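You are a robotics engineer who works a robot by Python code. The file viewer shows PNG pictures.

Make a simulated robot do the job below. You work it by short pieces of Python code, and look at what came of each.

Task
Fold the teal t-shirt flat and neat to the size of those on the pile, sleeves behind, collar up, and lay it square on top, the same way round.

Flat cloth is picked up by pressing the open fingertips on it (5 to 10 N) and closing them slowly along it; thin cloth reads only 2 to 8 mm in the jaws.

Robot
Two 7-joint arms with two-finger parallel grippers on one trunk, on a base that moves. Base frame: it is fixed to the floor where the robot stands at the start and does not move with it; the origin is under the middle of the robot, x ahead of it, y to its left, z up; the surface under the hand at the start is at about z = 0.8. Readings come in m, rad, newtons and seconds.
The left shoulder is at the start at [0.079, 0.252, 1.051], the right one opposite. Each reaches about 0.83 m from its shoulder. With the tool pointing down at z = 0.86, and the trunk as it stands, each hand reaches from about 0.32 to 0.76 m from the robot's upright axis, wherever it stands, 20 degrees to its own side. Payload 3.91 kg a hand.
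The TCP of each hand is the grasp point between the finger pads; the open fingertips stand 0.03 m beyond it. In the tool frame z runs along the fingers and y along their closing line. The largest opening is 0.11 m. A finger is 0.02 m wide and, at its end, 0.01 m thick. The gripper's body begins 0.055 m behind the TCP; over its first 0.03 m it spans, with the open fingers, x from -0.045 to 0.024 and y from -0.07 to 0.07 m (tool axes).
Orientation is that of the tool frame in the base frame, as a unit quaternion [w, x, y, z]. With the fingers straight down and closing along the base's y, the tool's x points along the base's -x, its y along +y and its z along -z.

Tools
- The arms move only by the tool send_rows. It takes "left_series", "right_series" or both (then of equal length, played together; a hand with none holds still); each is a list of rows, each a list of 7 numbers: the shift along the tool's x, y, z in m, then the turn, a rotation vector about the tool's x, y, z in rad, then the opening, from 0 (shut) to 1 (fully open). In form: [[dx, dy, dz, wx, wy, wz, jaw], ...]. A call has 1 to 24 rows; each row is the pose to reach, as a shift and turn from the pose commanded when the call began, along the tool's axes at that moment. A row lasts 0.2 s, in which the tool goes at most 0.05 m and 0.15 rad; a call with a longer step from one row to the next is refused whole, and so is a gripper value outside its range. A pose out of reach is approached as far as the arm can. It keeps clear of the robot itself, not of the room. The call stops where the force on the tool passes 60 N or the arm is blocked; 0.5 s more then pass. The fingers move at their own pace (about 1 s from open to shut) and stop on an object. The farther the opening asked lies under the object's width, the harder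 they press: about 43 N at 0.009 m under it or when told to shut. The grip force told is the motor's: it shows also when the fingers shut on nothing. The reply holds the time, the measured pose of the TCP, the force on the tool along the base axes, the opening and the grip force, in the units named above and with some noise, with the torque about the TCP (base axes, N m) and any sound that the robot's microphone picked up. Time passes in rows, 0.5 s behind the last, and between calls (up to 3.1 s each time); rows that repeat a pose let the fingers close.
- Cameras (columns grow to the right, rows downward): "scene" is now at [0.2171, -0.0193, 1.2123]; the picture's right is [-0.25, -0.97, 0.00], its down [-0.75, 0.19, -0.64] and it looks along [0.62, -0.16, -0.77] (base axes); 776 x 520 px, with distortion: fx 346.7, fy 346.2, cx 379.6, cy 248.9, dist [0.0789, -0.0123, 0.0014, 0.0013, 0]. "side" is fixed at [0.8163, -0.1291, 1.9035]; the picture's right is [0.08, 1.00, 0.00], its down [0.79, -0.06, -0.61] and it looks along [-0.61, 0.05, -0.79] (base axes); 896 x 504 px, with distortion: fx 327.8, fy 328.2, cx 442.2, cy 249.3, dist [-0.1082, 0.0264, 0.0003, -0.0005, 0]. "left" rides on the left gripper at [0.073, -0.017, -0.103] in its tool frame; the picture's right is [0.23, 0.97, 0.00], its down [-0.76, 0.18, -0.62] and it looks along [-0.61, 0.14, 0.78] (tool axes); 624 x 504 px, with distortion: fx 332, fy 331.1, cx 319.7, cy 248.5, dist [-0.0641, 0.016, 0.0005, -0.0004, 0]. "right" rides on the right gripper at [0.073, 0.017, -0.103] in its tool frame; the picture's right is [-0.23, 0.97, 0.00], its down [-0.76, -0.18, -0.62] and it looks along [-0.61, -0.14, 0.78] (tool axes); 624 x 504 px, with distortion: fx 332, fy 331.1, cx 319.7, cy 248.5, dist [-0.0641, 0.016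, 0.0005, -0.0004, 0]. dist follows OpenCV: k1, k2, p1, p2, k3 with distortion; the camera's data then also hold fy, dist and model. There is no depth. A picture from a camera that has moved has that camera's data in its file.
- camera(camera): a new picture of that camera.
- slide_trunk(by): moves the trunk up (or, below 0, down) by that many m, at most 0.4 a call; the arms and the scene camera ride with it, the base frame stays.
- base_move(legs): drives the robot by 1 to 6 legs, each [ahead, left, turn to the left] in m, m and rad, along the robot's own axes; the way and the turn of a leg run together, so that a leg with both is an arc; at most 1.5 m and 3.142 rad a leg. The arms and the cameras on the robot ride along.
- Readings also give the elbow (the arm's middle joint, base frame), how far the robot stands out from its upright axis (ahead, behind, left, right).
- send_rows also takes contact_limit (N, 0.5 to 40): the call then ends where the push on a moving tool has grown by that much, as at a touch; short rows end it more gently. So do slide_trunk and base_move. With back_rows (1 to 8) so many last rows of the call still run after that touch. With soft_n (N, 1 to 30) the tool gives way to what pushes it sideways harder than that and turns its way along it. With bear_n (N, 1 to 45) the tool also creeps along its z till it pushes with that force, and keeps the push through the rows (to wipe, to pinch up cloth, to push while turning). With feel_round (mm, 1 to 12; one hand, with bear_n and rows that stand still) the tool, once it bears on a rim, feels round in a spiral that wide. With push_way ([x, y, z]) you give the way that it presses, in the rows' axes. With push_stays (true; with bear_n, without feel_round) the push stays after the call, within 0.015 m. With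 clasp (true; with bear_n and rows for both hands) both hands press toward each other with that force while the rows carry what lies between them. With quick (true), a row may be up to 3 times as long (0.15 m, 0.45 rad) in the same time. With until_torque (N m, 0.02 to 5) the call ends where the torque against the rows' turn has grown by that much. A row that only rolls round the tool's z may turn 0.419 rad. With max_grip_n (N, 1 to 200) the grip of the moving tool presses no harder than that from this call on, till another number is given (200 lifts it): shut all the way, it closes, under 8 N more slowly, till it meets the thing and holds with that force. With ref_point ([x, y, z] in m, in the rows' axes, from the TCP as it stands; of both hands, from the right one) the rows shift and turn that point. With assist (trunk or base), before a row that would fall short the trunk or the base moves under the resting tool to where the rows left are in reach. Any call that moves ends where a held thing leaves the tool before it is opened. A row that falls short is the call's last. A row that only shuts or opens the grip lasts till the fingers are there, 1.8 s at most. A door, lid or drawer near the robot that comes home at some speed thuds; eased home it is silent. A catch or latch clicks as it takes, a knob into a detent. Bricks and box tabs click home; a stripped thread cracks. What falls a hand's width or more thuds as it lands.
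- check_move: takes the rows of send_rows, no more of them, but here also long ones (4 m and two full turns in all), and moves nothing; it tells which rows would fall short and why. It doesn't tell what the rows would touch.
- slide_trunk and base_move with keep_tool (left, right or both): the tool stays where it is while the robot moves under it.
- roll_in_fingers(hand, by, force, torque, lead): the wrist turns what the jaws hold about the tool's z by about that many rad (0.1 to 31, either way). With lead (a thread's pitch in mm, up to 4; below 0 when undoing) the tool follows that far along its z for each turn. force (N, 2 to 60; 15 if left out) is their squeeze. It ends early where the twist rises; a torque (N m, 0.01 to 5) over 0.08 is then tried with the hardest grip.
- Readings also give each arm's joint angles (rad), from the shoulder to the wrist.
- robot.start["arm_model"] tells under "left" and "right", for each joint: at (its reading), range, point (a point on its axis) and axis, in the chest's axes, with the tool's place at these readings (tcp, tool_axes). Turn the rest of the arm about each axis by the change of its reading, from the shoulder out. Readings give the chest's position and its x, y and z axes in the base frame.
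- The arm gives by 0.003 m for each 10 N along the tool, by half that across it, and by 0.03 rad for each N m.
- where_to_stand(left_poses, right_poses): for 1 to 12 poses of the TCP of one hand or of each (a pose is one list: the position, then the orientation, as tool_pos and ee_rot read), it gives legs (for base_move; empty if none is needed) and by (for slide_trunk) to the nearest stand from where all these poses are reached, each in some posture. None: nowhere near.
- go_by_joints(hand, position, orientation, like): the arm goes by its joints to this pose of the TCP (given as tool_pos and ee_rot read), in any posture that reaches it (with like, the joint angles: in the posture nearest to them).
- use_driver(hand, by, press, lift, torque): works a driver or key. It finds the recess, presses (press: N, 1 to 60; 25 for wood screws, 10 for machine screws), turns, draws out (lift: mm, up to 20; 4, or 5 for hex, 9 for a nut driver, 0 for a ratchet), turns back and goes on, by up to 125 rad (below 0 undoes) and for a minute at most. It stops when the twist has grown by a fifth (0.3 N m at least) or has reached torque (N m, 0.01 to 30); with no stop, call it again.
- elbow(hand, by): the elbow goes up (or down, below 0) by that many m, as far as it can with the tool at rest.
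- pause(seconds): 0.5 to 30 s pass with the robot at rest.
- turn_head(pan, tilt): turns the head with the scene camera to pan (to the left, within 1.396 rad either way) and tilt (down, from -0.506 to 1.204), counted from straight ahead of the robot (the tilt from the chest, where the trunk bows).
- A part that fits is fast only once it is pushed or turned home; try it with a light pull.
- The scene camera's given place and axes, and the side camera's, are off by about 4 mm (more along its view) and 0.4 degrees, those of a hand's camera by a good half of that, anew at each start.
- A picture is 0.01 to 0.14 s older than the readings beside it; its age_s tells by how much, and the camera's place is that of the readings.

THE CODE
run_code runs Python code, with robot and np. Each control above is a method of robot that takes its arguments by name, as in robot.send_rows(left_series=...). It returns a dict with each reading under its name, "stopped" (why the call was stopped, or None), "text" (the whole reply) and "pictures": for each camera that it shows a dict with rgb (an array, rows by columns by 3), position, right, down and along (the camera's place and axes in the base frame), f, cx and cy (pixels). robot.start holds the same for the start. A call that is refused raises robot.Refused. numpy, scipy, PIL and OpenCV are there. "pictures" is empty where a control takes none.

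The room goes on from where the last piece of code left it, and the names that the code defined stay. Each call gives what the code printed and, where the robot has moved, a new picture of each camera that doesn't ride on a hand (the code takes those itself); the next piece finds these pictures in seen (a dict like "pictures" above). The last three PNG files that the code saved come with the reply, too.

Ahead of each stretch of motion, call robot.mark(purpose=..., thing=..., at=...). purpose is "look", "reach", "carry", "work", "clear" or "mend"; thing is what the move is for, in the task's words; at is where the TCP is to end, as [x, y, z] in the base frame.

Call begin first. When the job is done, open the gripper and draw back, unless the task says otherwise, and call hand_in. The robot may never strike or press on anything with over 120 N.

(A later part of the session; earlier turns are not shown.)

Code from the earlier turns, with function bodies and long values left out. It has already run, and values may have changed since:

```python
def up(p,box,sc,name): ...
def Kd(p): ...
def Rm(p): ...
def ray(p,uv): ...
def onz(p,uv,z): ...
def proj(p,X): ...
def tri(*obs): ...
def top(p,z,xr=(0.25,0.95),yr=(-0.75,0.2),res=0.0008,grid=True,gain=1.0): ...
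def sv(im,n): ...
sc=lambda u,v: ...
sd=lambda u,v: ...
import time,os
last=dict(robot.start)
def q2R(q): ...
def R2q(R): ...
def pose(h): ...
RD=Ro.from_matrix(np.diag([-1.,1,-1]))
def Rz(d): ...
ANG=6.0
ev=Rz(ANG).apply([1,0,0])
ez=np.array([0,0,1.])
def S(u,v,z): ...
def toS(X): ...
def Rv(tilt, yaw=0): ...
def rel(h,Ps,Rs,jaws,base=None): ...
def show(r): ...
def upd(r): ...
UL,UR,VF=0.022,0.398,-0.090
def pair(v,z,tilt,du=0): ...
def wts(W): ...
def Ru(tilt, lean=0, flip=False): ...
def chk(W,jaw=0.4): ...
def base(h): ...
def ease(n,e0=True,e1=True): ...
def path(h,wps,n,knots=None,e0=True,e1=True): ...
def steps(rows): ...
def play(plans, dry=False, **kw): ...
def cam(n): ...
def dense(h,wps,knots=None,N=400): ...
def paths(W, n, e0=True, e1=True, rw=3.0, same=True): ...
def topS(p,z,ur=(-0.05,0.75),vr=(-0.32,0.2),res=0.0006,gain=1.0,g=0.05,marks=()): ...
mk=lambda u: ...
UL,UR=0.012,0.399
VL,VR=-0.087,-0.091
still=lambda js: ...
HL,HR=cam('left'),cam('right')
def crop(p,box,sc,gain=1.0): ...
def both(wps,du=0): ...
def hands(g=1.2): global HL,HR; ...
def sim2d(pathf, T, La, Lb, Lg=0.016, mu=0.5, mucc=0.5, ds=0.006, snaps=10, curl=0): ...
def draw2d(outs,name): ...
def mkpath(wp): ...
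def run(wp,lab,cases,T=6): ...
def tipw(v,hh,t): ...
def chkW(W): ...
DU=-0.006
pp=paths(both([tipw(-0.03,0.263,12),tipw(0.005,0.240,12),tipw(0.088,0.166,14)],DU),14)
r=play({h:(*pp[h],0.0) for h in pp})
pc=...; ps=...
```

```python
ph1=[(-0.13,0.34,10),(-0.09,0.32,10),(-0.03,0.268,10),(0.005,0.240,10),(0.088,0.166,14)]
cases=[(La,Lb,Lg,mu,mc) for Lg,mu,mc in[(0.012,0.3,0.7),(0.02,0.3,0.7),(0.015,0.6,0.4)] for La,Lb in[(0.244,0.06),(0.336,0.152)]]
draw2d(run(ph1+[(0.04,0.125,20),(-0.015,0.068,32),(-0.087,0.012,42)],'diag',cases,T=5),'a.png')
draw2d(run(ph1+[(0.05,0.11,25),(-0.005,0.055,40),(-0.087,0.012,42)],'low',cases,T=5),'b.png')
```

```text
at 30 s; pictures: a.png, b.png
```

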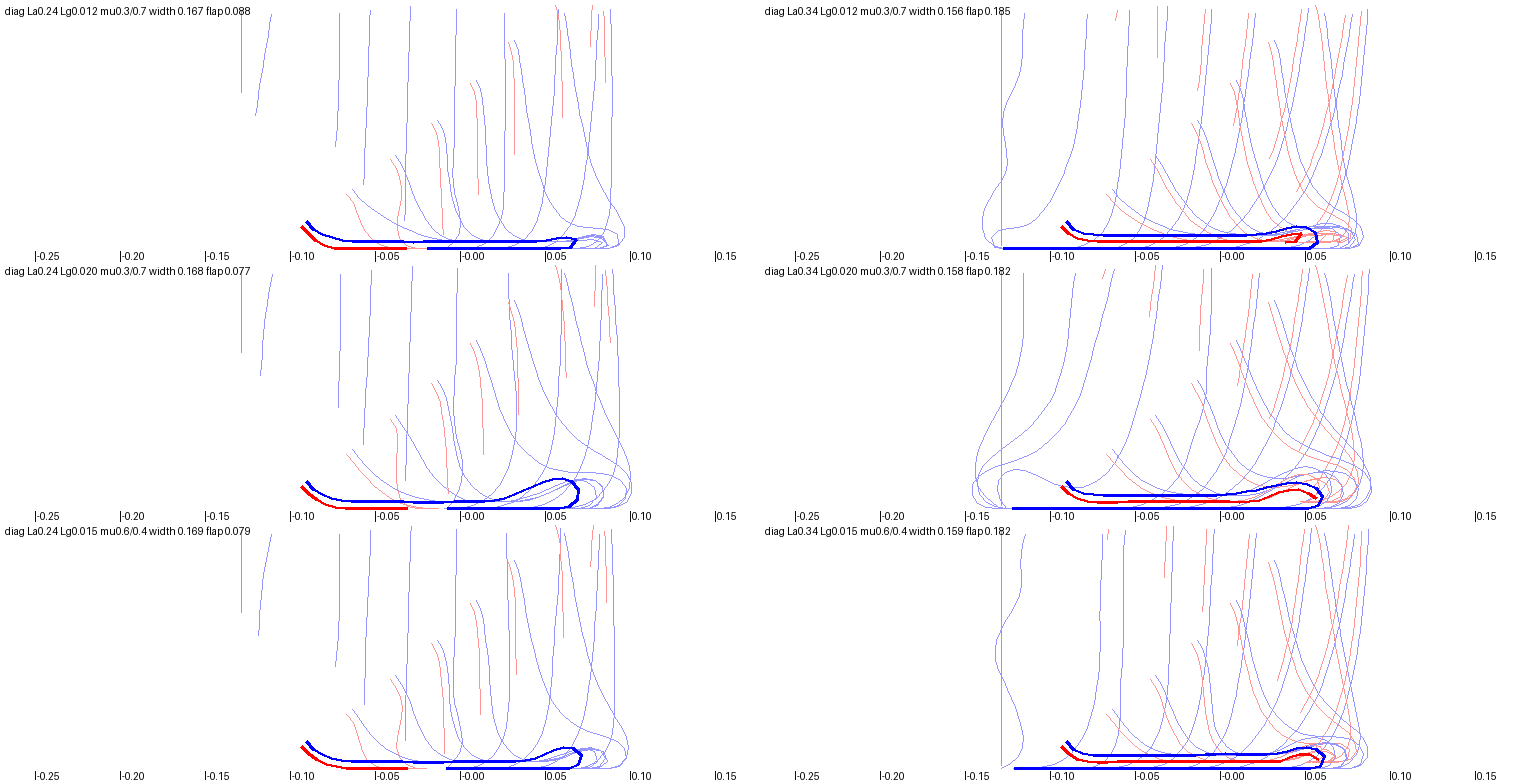

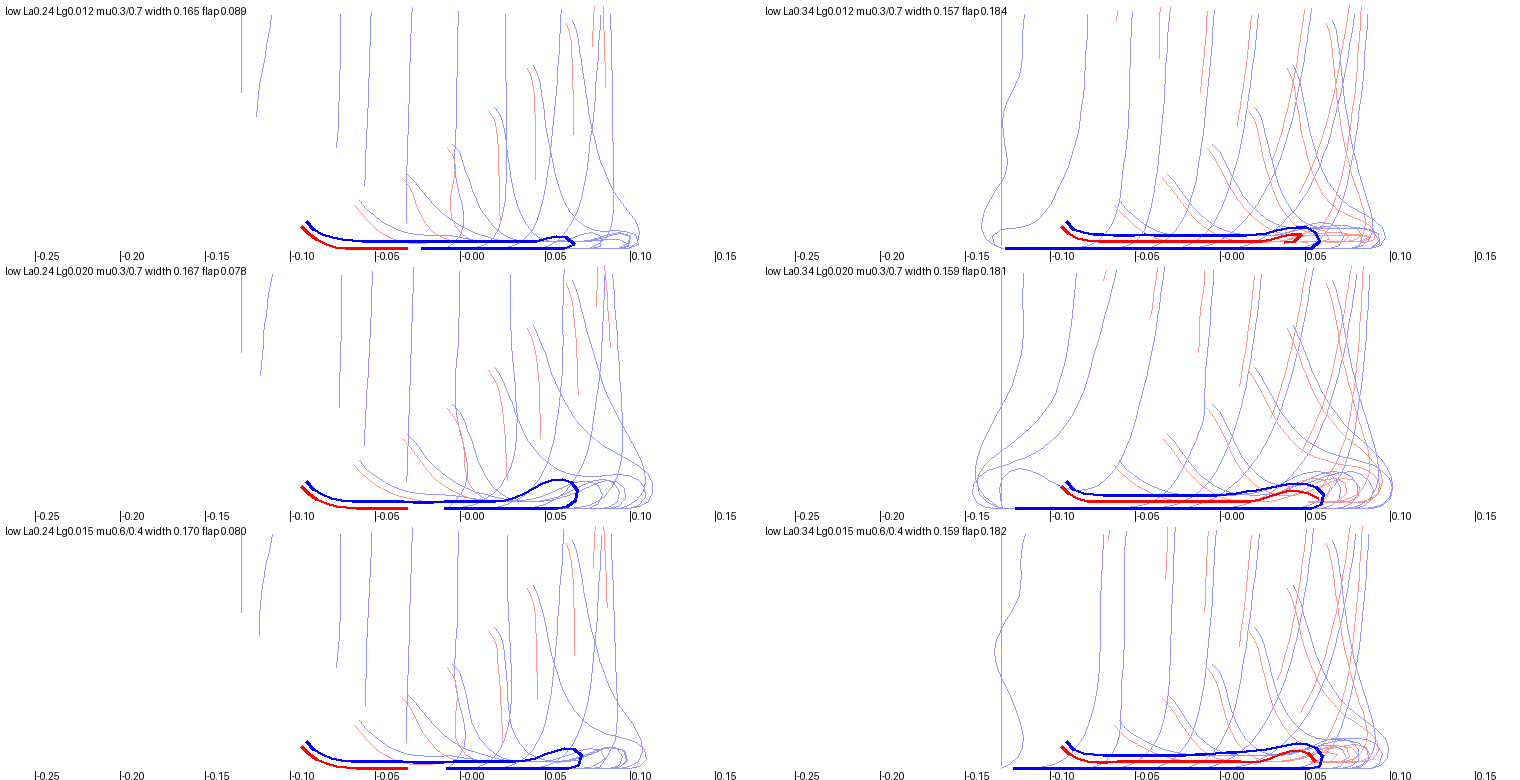

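```python
def both2(wps,du=0):
    # wps: (v,h,tilt,skew of the right hand)
    W={'left':[],'right':[]}
    for v,hh,t,sk in wps:
        a=tipw(v,hh,t)
        W['left'].append((S(UL+du,a[0]+(VL-VF),a[1]),Rv(t))); W['right'].append((S(UR+du+0.002,a[0]+(VR-VF)+sk,a[1]),Rv(t)))
    return W
pp=paths(both2([(0.048,0.118,23,-0.003),(-0.008,0.060,36,-0.006),(-0.084,0.016,42,-0.009)],DU),18)
robot.mark(purpose="work",thing="teal t-shirt",at=[float(x) for x in pp['right'][0][-1]])
r=play({h:(*pp[h],0.0) for h in pp})
if r:
    ps=cam('side'); pc=cam('scene'); sv(topS(ps,0.808,(-0.08,0.52),(-0.2,0.16),0.0005,1.4,0.02),'b.png'); sv(topS(pc,0.808,(-0.08,0.52),(-0.2,0.16),0.0005,1.4,0.02),'c.png'); hands()
```

```text
{'left_series': (np.float64(0.0197), np.float64(0.046)), 'right_series': (np.float64(0.0202), np.float64(0.046))}
stopped: None
left [0.517, 0.0679, 0.8359] [0.235, 0.625, 0.696, 0.265] F [0.1, -0.5, -0.3] open 0.0032 grip 43.0 q [1.724, 0.836, -1.829, 2.162, 0.374, -1.272, 0.066] elb [0.2901, 0.3302, 1.0721]
right [0.5442, -0.3211, 0.8357] [0.237, 0.628, 0.693, 0.264] F [-0.2, 0.9, 0.6] open 0.0029 grip 42.8 q [1.874, 0.805, -2.025, 2.206, -2.772, 1.253, 0.213] elb [0.4031, -0.6156, 1.1021]
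at 34 s; pictures: scene, side, b.png, c.png, a.png
```

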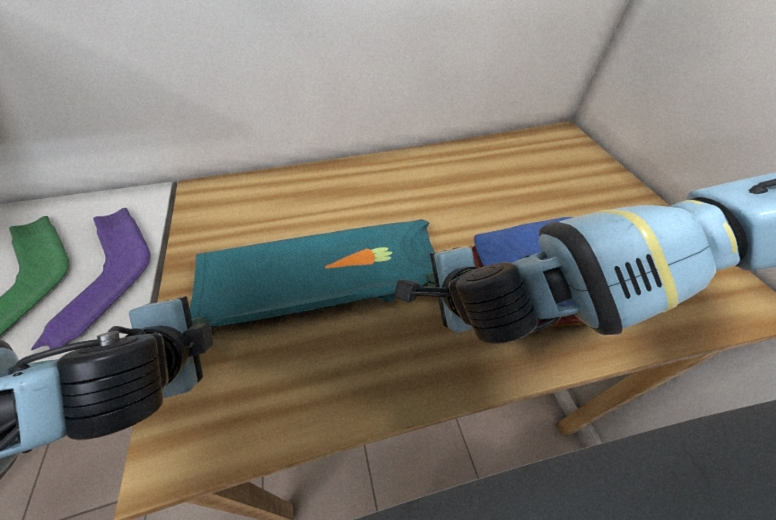

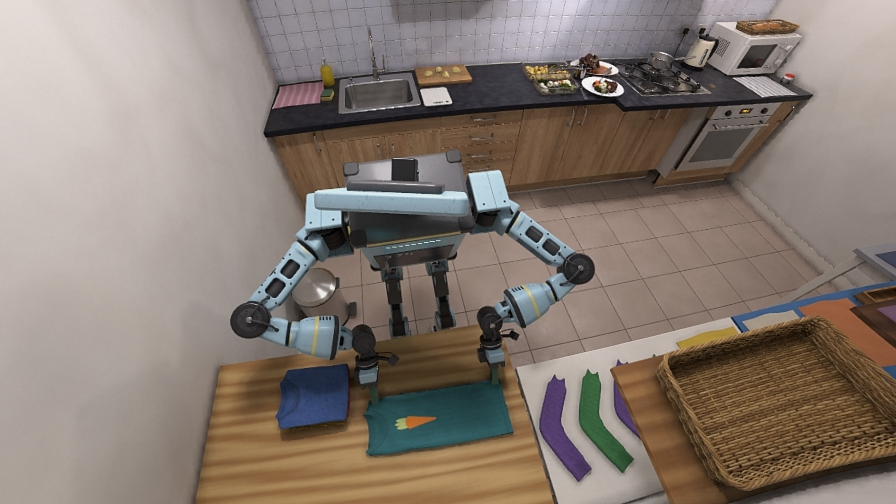

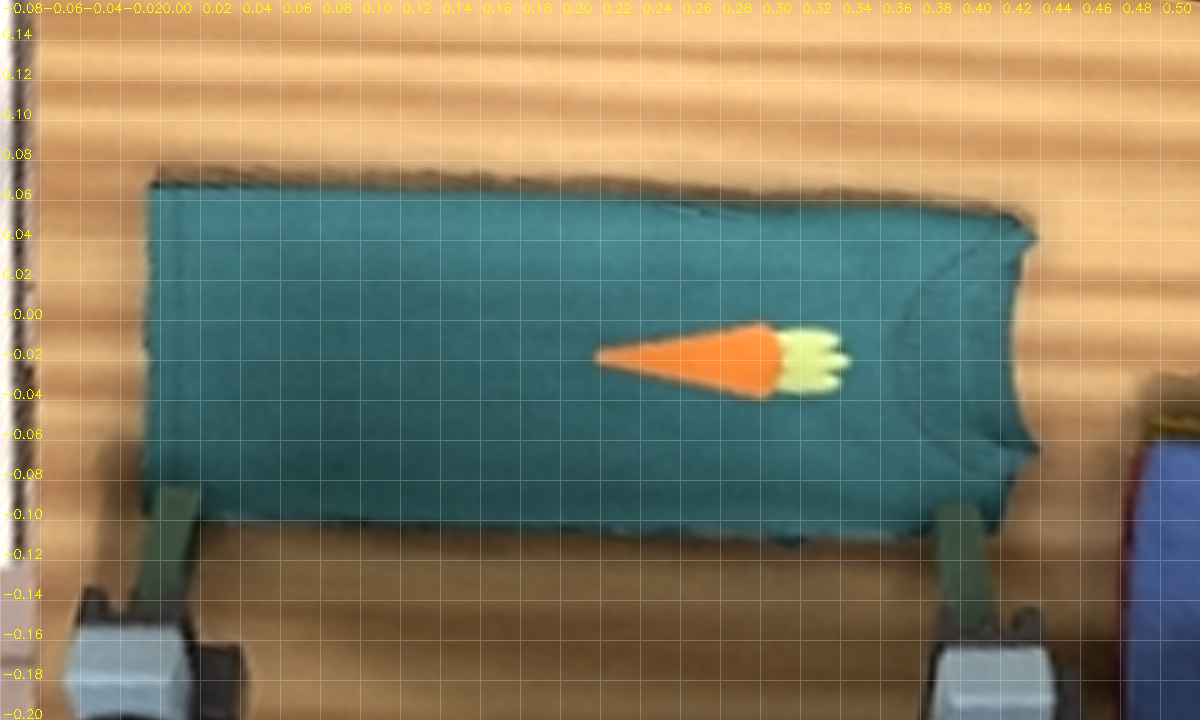

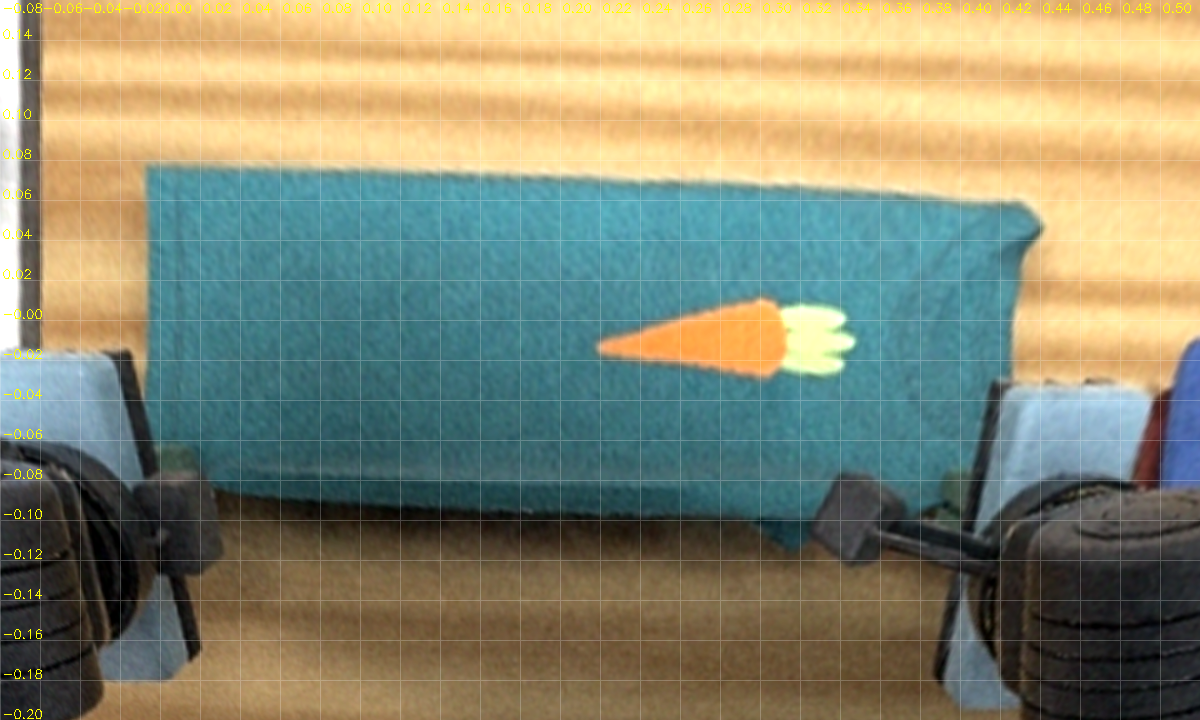

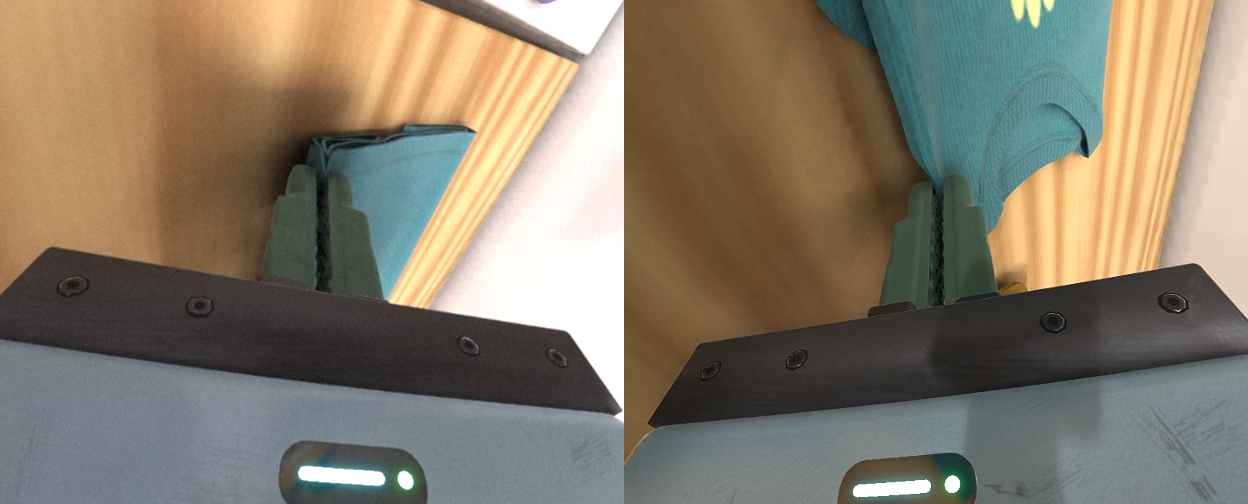

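```python
sv(crop(HL,(280,90,500,210),6,1.5),'a.png'); sv(crop(HR,(170,0,510,250),4,1.5),'b.png')
for nm,uv in[('farflap edge',(403,126)),('far fold',(475,130)),('near flap edge',(382,131))]: print(nm,toS(onz(HL,uv,0.804)).round(4))
print('sleeve tip',toS(onz(HR,(192,5),0.804)),toS(onz(HR,(465,157),0.812)))
```

```text
farflap edge [-0.0203 -0.0172  0.804 ]
far fold [-0.0137  0.0847  0.804 ]
near flap edge [-0.0184 -0.0351  0.804 ]
sleeve tip [ 0.31577366 -0.11507466  0.804     ] [0.43644212 0.03484278 0.812     ]
at 34 s; pictures: a.png, b.png
```

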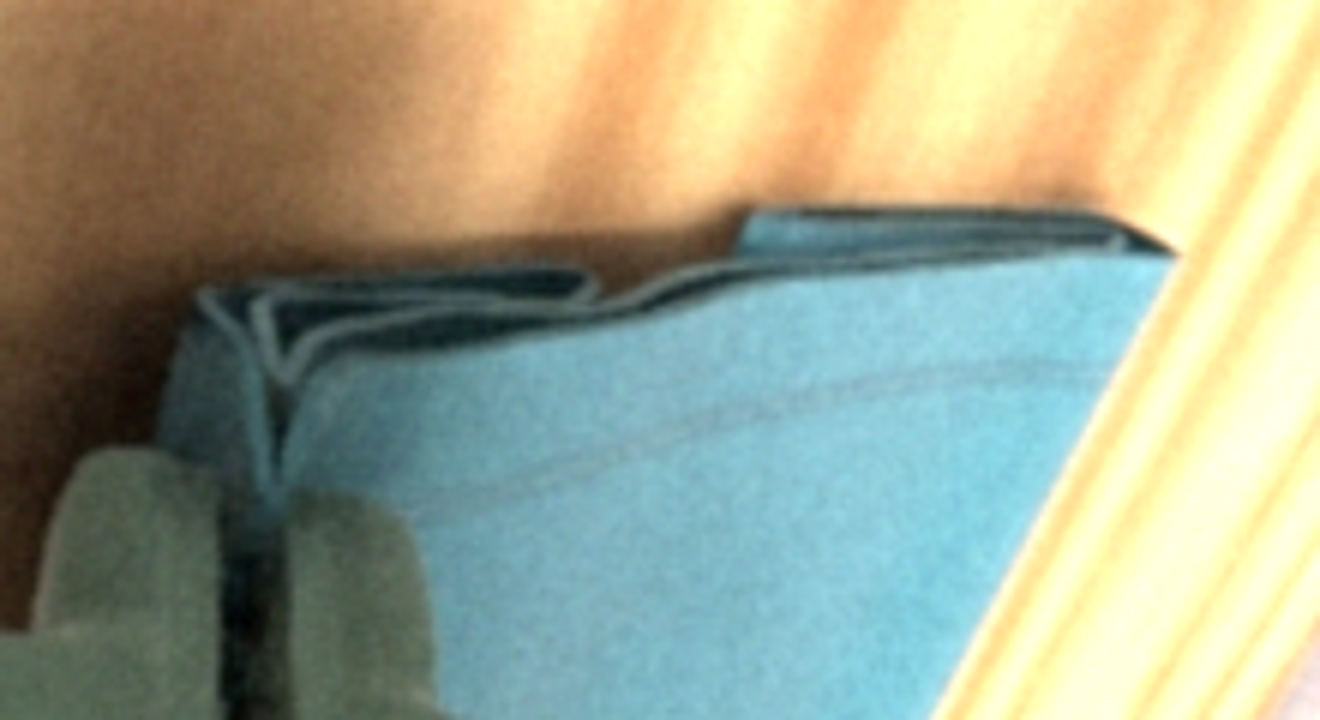

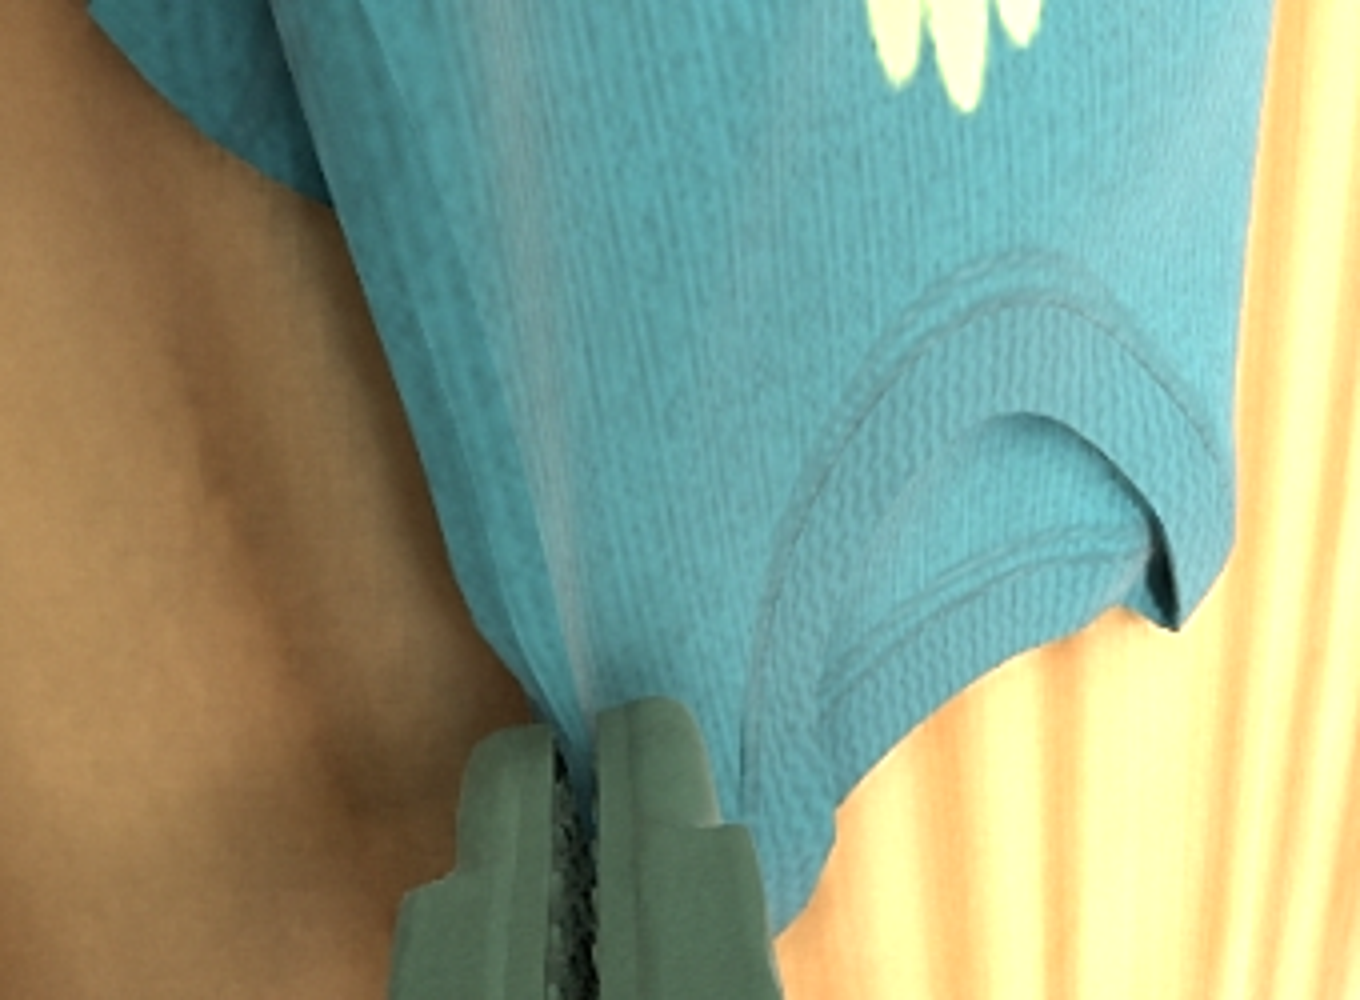

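```python
pp=paths(both2([(-0.087,0.040,42,-0.016),(-0.100,0.016,42,-0.018)],DU),8)
r=play({h:(*pp[h],0.0) for h in pp})
if r:
    ps=cam('side'); pc=cam('scene'); sv(topS(ps,0.812,(-0.08,0.52),(-0.2,0.16),0.0005,1.4,0.02),'b.png'); sv(topS(pc,0.812,(-0.08,0.52),(-0.2,0.16),0.0005,1.4,0.02),'c.png'); hands()
```

```text
{'left_series': (np.float64(0.0092), np.float64(0.0)), 'right_series': (np.float64(0.0093), np.float64(0.0))}
stopped: None
left [0.5013, 0.0667, 0.8365] [0.236, 0.626, 0.695, 0.265] F [0.0, -0.6, -0.3] open 0.0032 grip 42.5 q [1.719, 0.85, -1.847, 2.215, 0.349, -1.304, 0.093] elb [0.2861, 0.3327, 1.0718]
right [0.5199, -0.323, 0.8353] [0.237, 0.628, 0.693, 0.263] F [-0.3, 1.0, 0.6] open 0.0029 grip 43.2 q [1.864, 0.817, -2.051, 2.278, -2.813, 1.309, 0.257] elb [0.4, -0.6199, 1.0991]
at 36 s; pictures: scene, side, b.png, c.png, a.png
```

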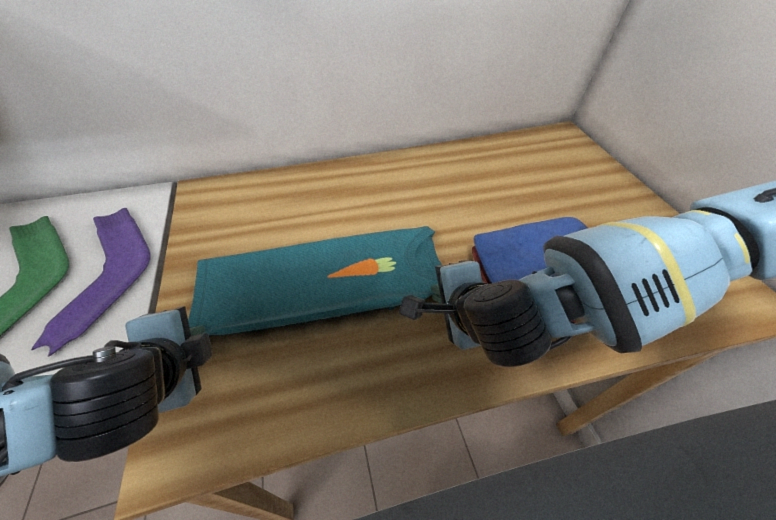

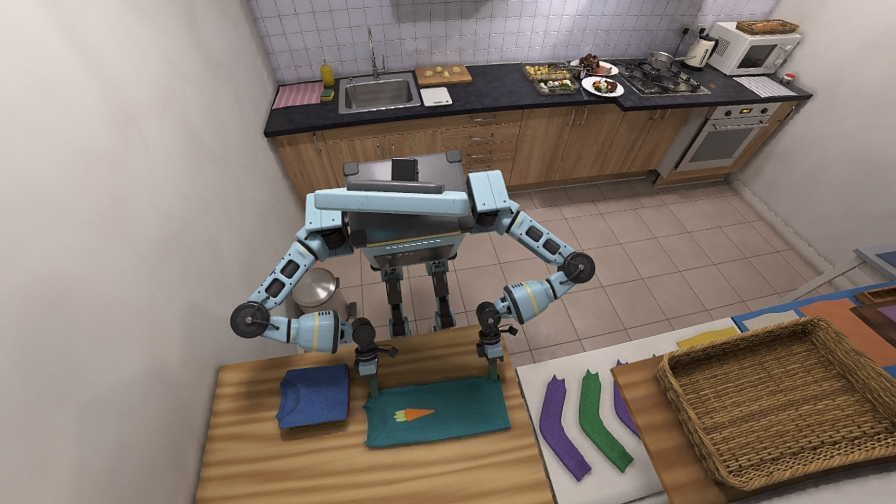

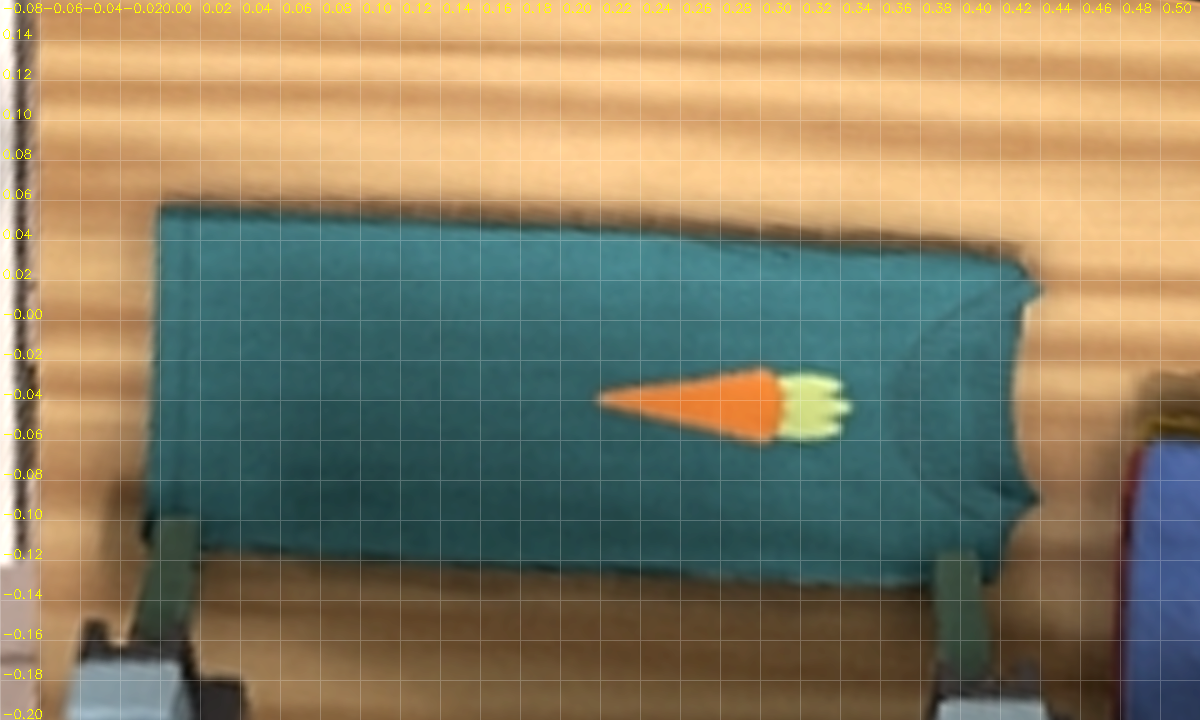

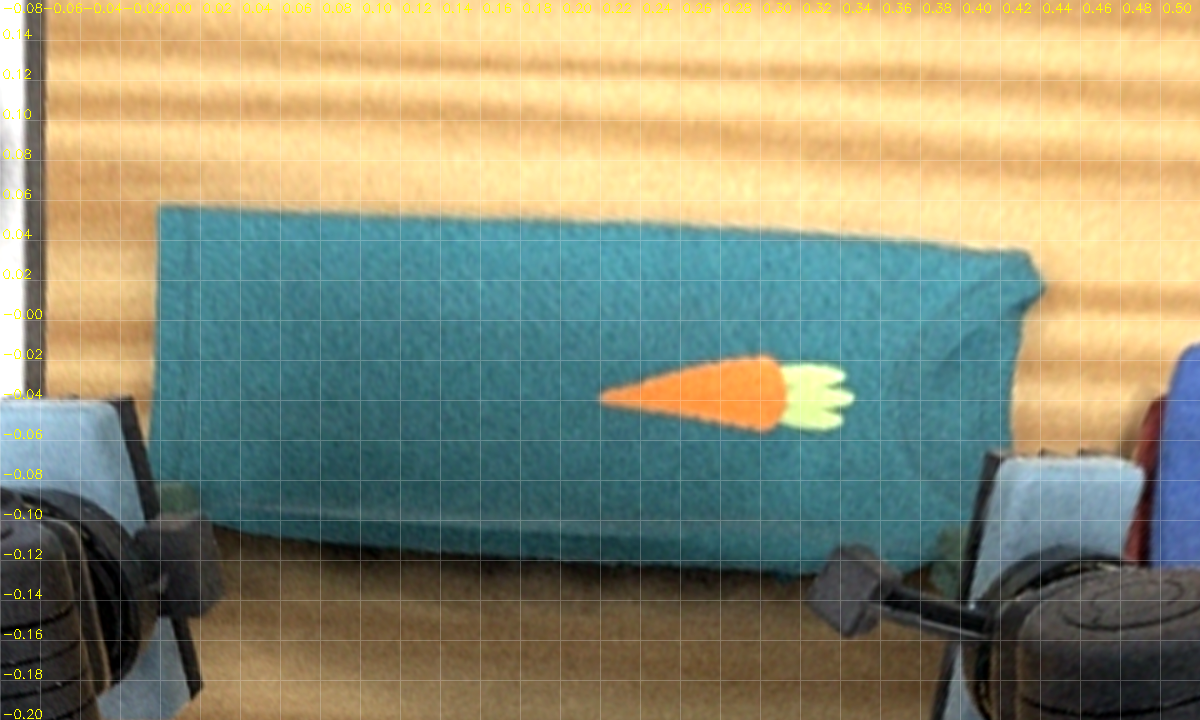

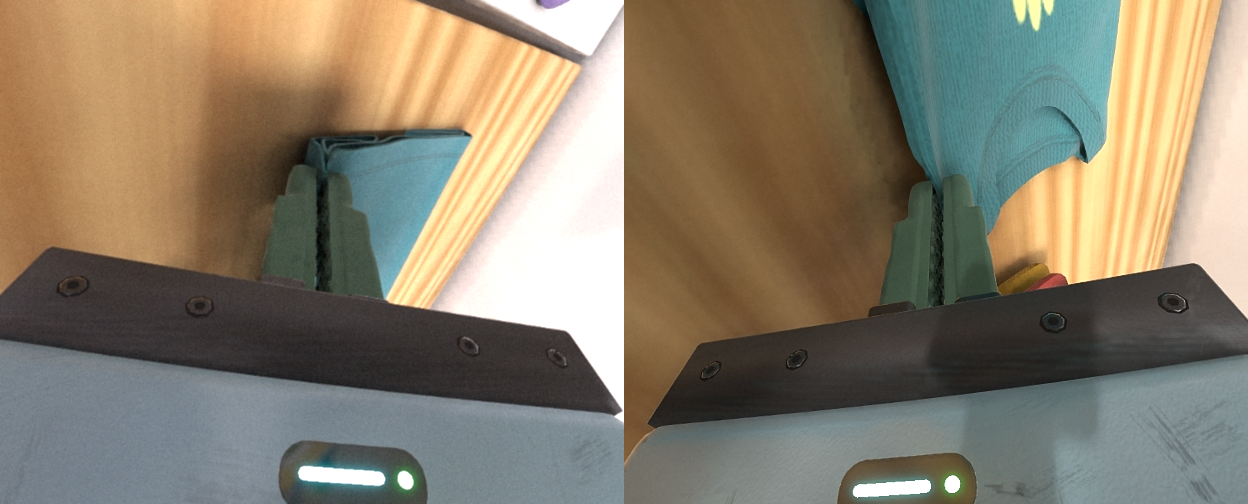

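```python
n=14
pp=paths(both2([(-0.104,0.019,42,-0.018),(-0.135,0.034,38,-0.018),(-0.145,0.10,20,-0.018)],DU),n-2)
pl={}
for h in pp:
    p0,R0=base(h); Ps=[p0+ez*0.001,p0+ez*0.003]+[p+ez*0.003*max(0,1-i/4) for i,p in enumerate(pp[h][0])]; Rs=[R0,R0]+pp[h][1]
    pl[h]=(Ps,Rs,np.interp(np.arange(n),[0,1,6,n-1],[0.10,0.17,0.19,0.5]))
robot.mark(purpose="clear",thing="teal t-shirt",at=[float(x) for x in pl['right'][0][-1]])
r=play(pl)
if r:
    ps=cam('side'); pc=cam('scene'); sv(topS(ps,0.812,(-0.08,0.72),(-0.26,0.12),0.0006,1.4,0.02),'b.png'); sv(topS(pc,0.812,(-0.08,0.72),(-0.26,0.12),0.0006,1.4,0.02),'c.png'); hands()
```

```text
{'left_series': (np.float64(0.0136), np.float64(0.048)), 'right_series': (np.float64(0.0136), np.float64(0.048))}
stopped: None
left [0.4669, 0.0614, 0.9257] [0.11, 0.658, 0.733, 0.131] F [-0.1, 0.1, -0.4] open 0.0554 grip 0.1 q [1.962, 0.876, -1.677, 2.272, 1.107, -1.442, -0.126] elb [0.2931, 0.3389, 1.1361]
right [0.4851, -0.327, 0.926] [0.113, 0.66, 0.732, 0.129] F [-0.2, 0.3, 0.0] open 0.0548 grip 0.0 q [2.143, 0.88, -1.887, 2.351, -2.016, 1.332, -0.023] elb [0.3921, -0.635, 1.172]
at 40 s; pictures: scene, side, b.png, c.png, a.png
```

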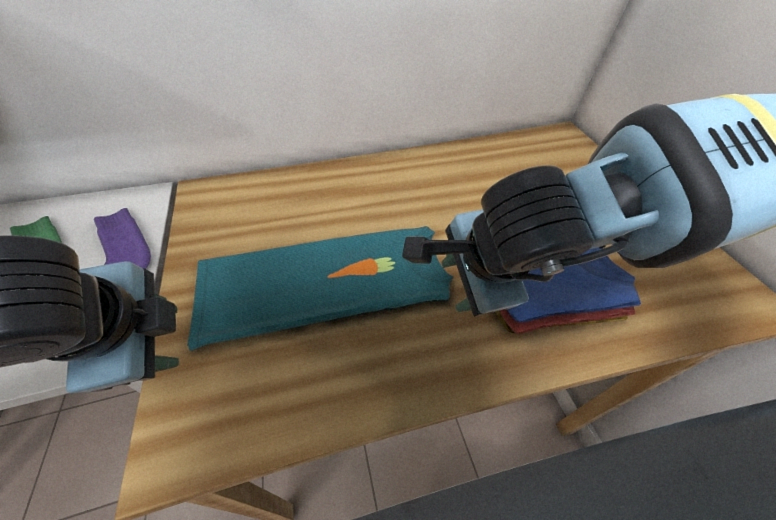

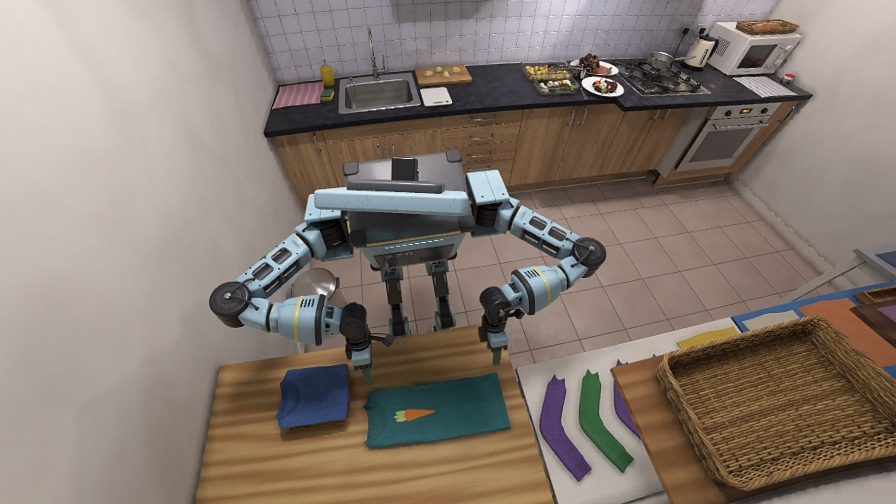

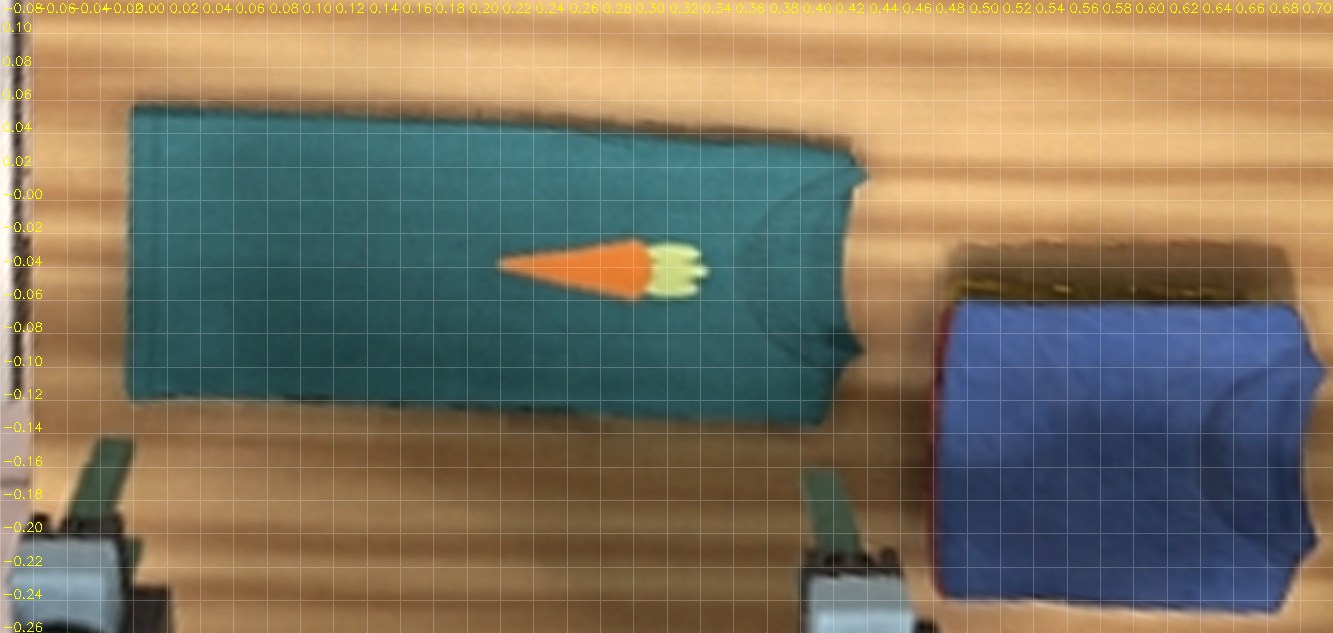

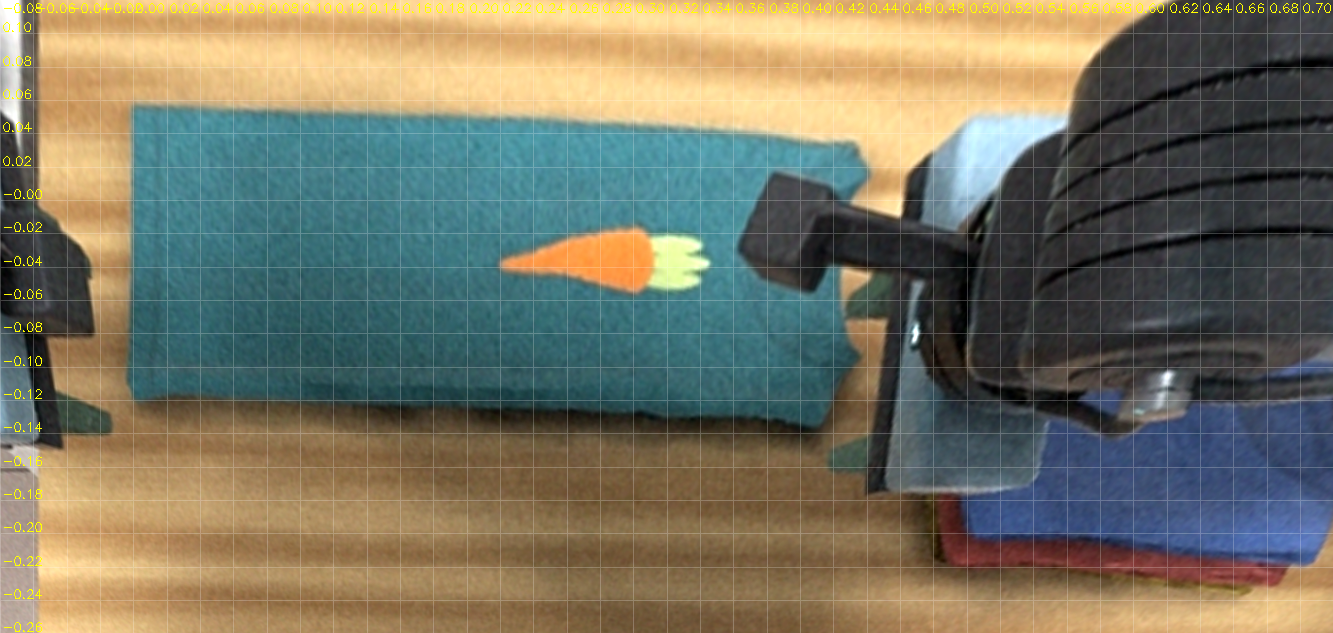

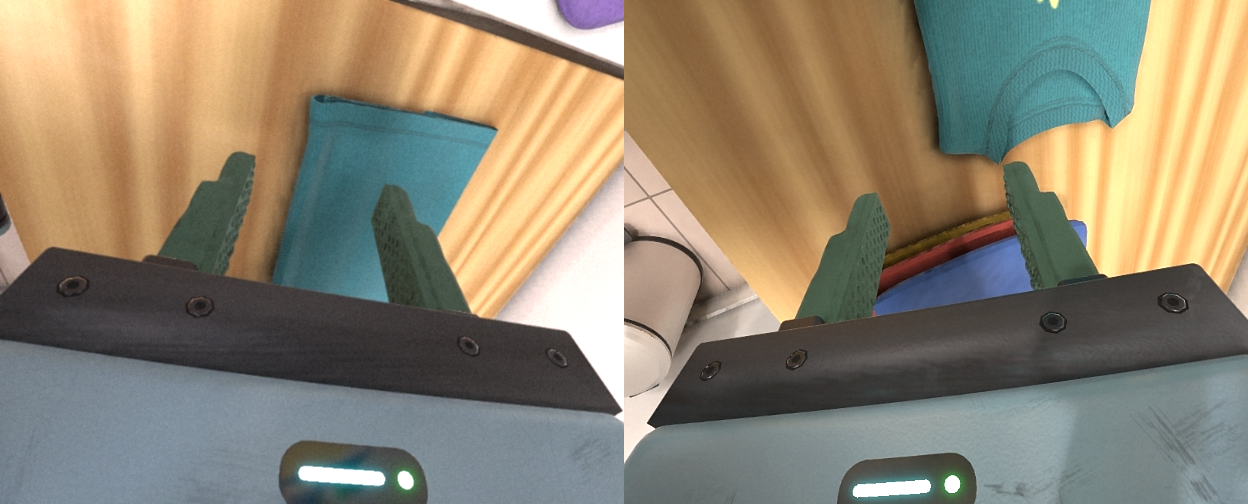

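```python
def Bnow():
    x,y,th=last['robot x, y, heading']; return np.array([x,y,0.]),np.degrees(th)
def emu(W,B=None,dz=0):
    if B is None: return W
    b0,t0=Bnow(); b1=S(B[0],B[1],0); t1=ANG+B[2]; Q=Rz(t0-t1)
    return {h:[(b0+Q.apply(p-b1)-ez*dz,Q*R) for p,R in W[h]] for h in W}
def chkT(W):
    a={h+'_series':rel(h,[w[0] for w in W[h]],[w[1] for w in W[h]],0.0,base(h)) for h in W}; return robot.check_move(**a)['text']
def F1(wps,lean=(10,10),flip=True,sep=0.138):
    # wps: (u,v centre,z of fingertips,tilt,yaw)
    W={'left':[],'right':[]}
    for u,v,z,t,yw in wps:
        for h,sg,ln,fl in(('left',1,-lean[0],flip),('right',-1,lean[1],False)):
            R=Rz(yw)*Ru(t,ln,fl); tip=S(u,v,z)+Rz(yw).apply(ev)*sg*sep/2
            W[h].append((tip-R.apply([0,0,0.03]),R))
    return W
print(toS(Bnow()[0]))
t0=time.time()
for sep in(0.02,0.08,0.138):
  for ln in(0,10):
    for fl in (False,True):
        W=F1([(0.21,-0.04,0.88,0,-2.4),(0.21,-0.04,0.805,0,-2.4),(0.21,-0.06,1.07,0,-2.4)],(ln,ln),fl,sep)
        if fl:
            W['left'].insert(0,(S(0.1,-0.03,0.93),Rz(-135+ANG)*RD)); W['right'].insert(0,(S(0.3,-0.13,0.93),Rz(-45+ANG)*RD))
        print(sep,ln,fl,chkT(W))
print(time.time()-t0)
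```

```text
[ 0.19915126 -0.5925631   0.        ]
0.02 0 False every row is in reach
0.02 0 True left hand would fall short: row 2 (row 2: the arm would meet the other arm; short by 0.041 m and 0.297 rad; another posture of the arm reaches the last pose; with assist the robot looks for a place from which the rows are in reach)
right hand would fall short: row 2 (row 2: the arm would meet the other arm; short by 0.032 m and 0.192 rad; another posture of the arm reaches the last pose; with assist the robot looks for a place from which the rows are in reach)
0.02 10 False left hand would fall short: row 1 (row 1: the arm would meet the other arm; short by 0.035 m and 0.227 rad; another posture of the arm reaches the last pose; with assist the robot looks for a place from which the rows are in reach)
right hand would fall short: row 1 (row 1: the arm would meet the other arm; short by 0.03 m and 0.209 rad; another posture of the arm reaches the last pose; with assist the robot looks for a place from which the rows are in reach)
0.02 10 True left hand would fall short: row 2, 3 (row 2: the arm would meet the other arm; short by 0.016 m and 0.122 rad; another posture of the arm reaches the last pose; with assist the robot looks for a place from which the rows are in reach)
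right hand would fall short: row 2, 3 (row 2: the arm would meet the other arm; short by 0.01 m and 0.07 rad; another posture of the arm reaches the last pose; with assist the robot looks for a place from which the rows are in reach)
0.08 0 False every row is in reach
0.08 0 True left hand would fall short: row 2, 3 (row 2: the arm would meet the other arm; short by 0.011 m and 0.07 rad; another posture of the arm reaches the last pose; with assist the robot looks for a place from which the rows are in reach)
right hand would fall short: row 2, 3 (row 2: the arm would meet the other arm; short by 0.017 m and 0.122 rad; another posture of the arm reaches the last pose; with assist the robot looks for a place from which the rows are in reach)
0.08 10 False left hand would fall short: row 1, 2 (row 1: the arm would meet the other arm; short by 0.003 m and 0.017 rad; another posture of the arm reaches the last pose; with assist the robot looks for a place from which the rows are in reach)
right hand would fall short: row 2 (row 2: the arm would meet the other arm; short by 0.059 m and 0.0 rad; another posture of the arm reaches the last pose; with assist the robot looks for a place from which the rows are in reach)
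0.08 10 True left hand would fall short: row 3 (row 3: the arm would meet the other arm; short by 0.067 m and 0.017 rad; another posture of the arm reaches the last pose; with assist the robot looks for a place from which the rows are in reach)
0.138 0 False left hand would fall short: row 2 (row 2: the arm would meet the other arm; short by 0.067 m and 0.0 rad; another posture of the arm reaches the last pose; with assist the robot looks for a place from which the rows are in reach)
right hand would fall short: row 1, 2 (row 1: the arm would meet the other arm; short by 0.005 m and 0.035 rad; another posture of the arm reaches the last pose; with assist the robot looks for a place from which the rows are in reach)
0.138 0 True left hand would fall short: row 2, 3 (row 2: the arm would meet the other arm; short by 0.009 m and 0.052 rad; another posture of the arm reaches the last pose; with assist the robot looks for a place from which the rows are in reach)
right hand would fall short: row 4 (row 4: the arm would meet the other arm; short by 0.234 m and 0.0 rad; another posture of the arm reaches the last pose; with assist the robot looks for a place from which the rows are in reach)
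0.138 10 False left hand would fall short: row 1, 2, 3 (row 1: the arm is stretched; short by 0.016 m and 0.087 rad; no clear posture reaches the last pose from here; it does with the base 0.1 m ahead and 0.0 to the left; it does with the tool turned by [0.035, -0.524, 0.0] rad about the base axes; with assist the robot looks for a place from which the rows are in reach)
right hand would fall short: row 3 (row 3: the arm would meet the other arm; short by 0.064 m and 0.0 rad; another posture of the arm reaches the last pose; with assist the robot looks for a place from which the rows are in reach)
0.138 10 True left hand would fall short: row 2, 3, 4 (row 2: the arm would meet the robot's body; short by 0.016 m and 0.105 rad; no clear posture reaches the last pose from here; it does with the base 0.1 m ahead and 0.0 to the left; it does with the tool turned by [0.035, -0.524, 0.0] rad about the base axes; with assist the robot looks for a place from which the rows are in reach)
5.045883417129517
at 40 s; pictures: scene, side
```

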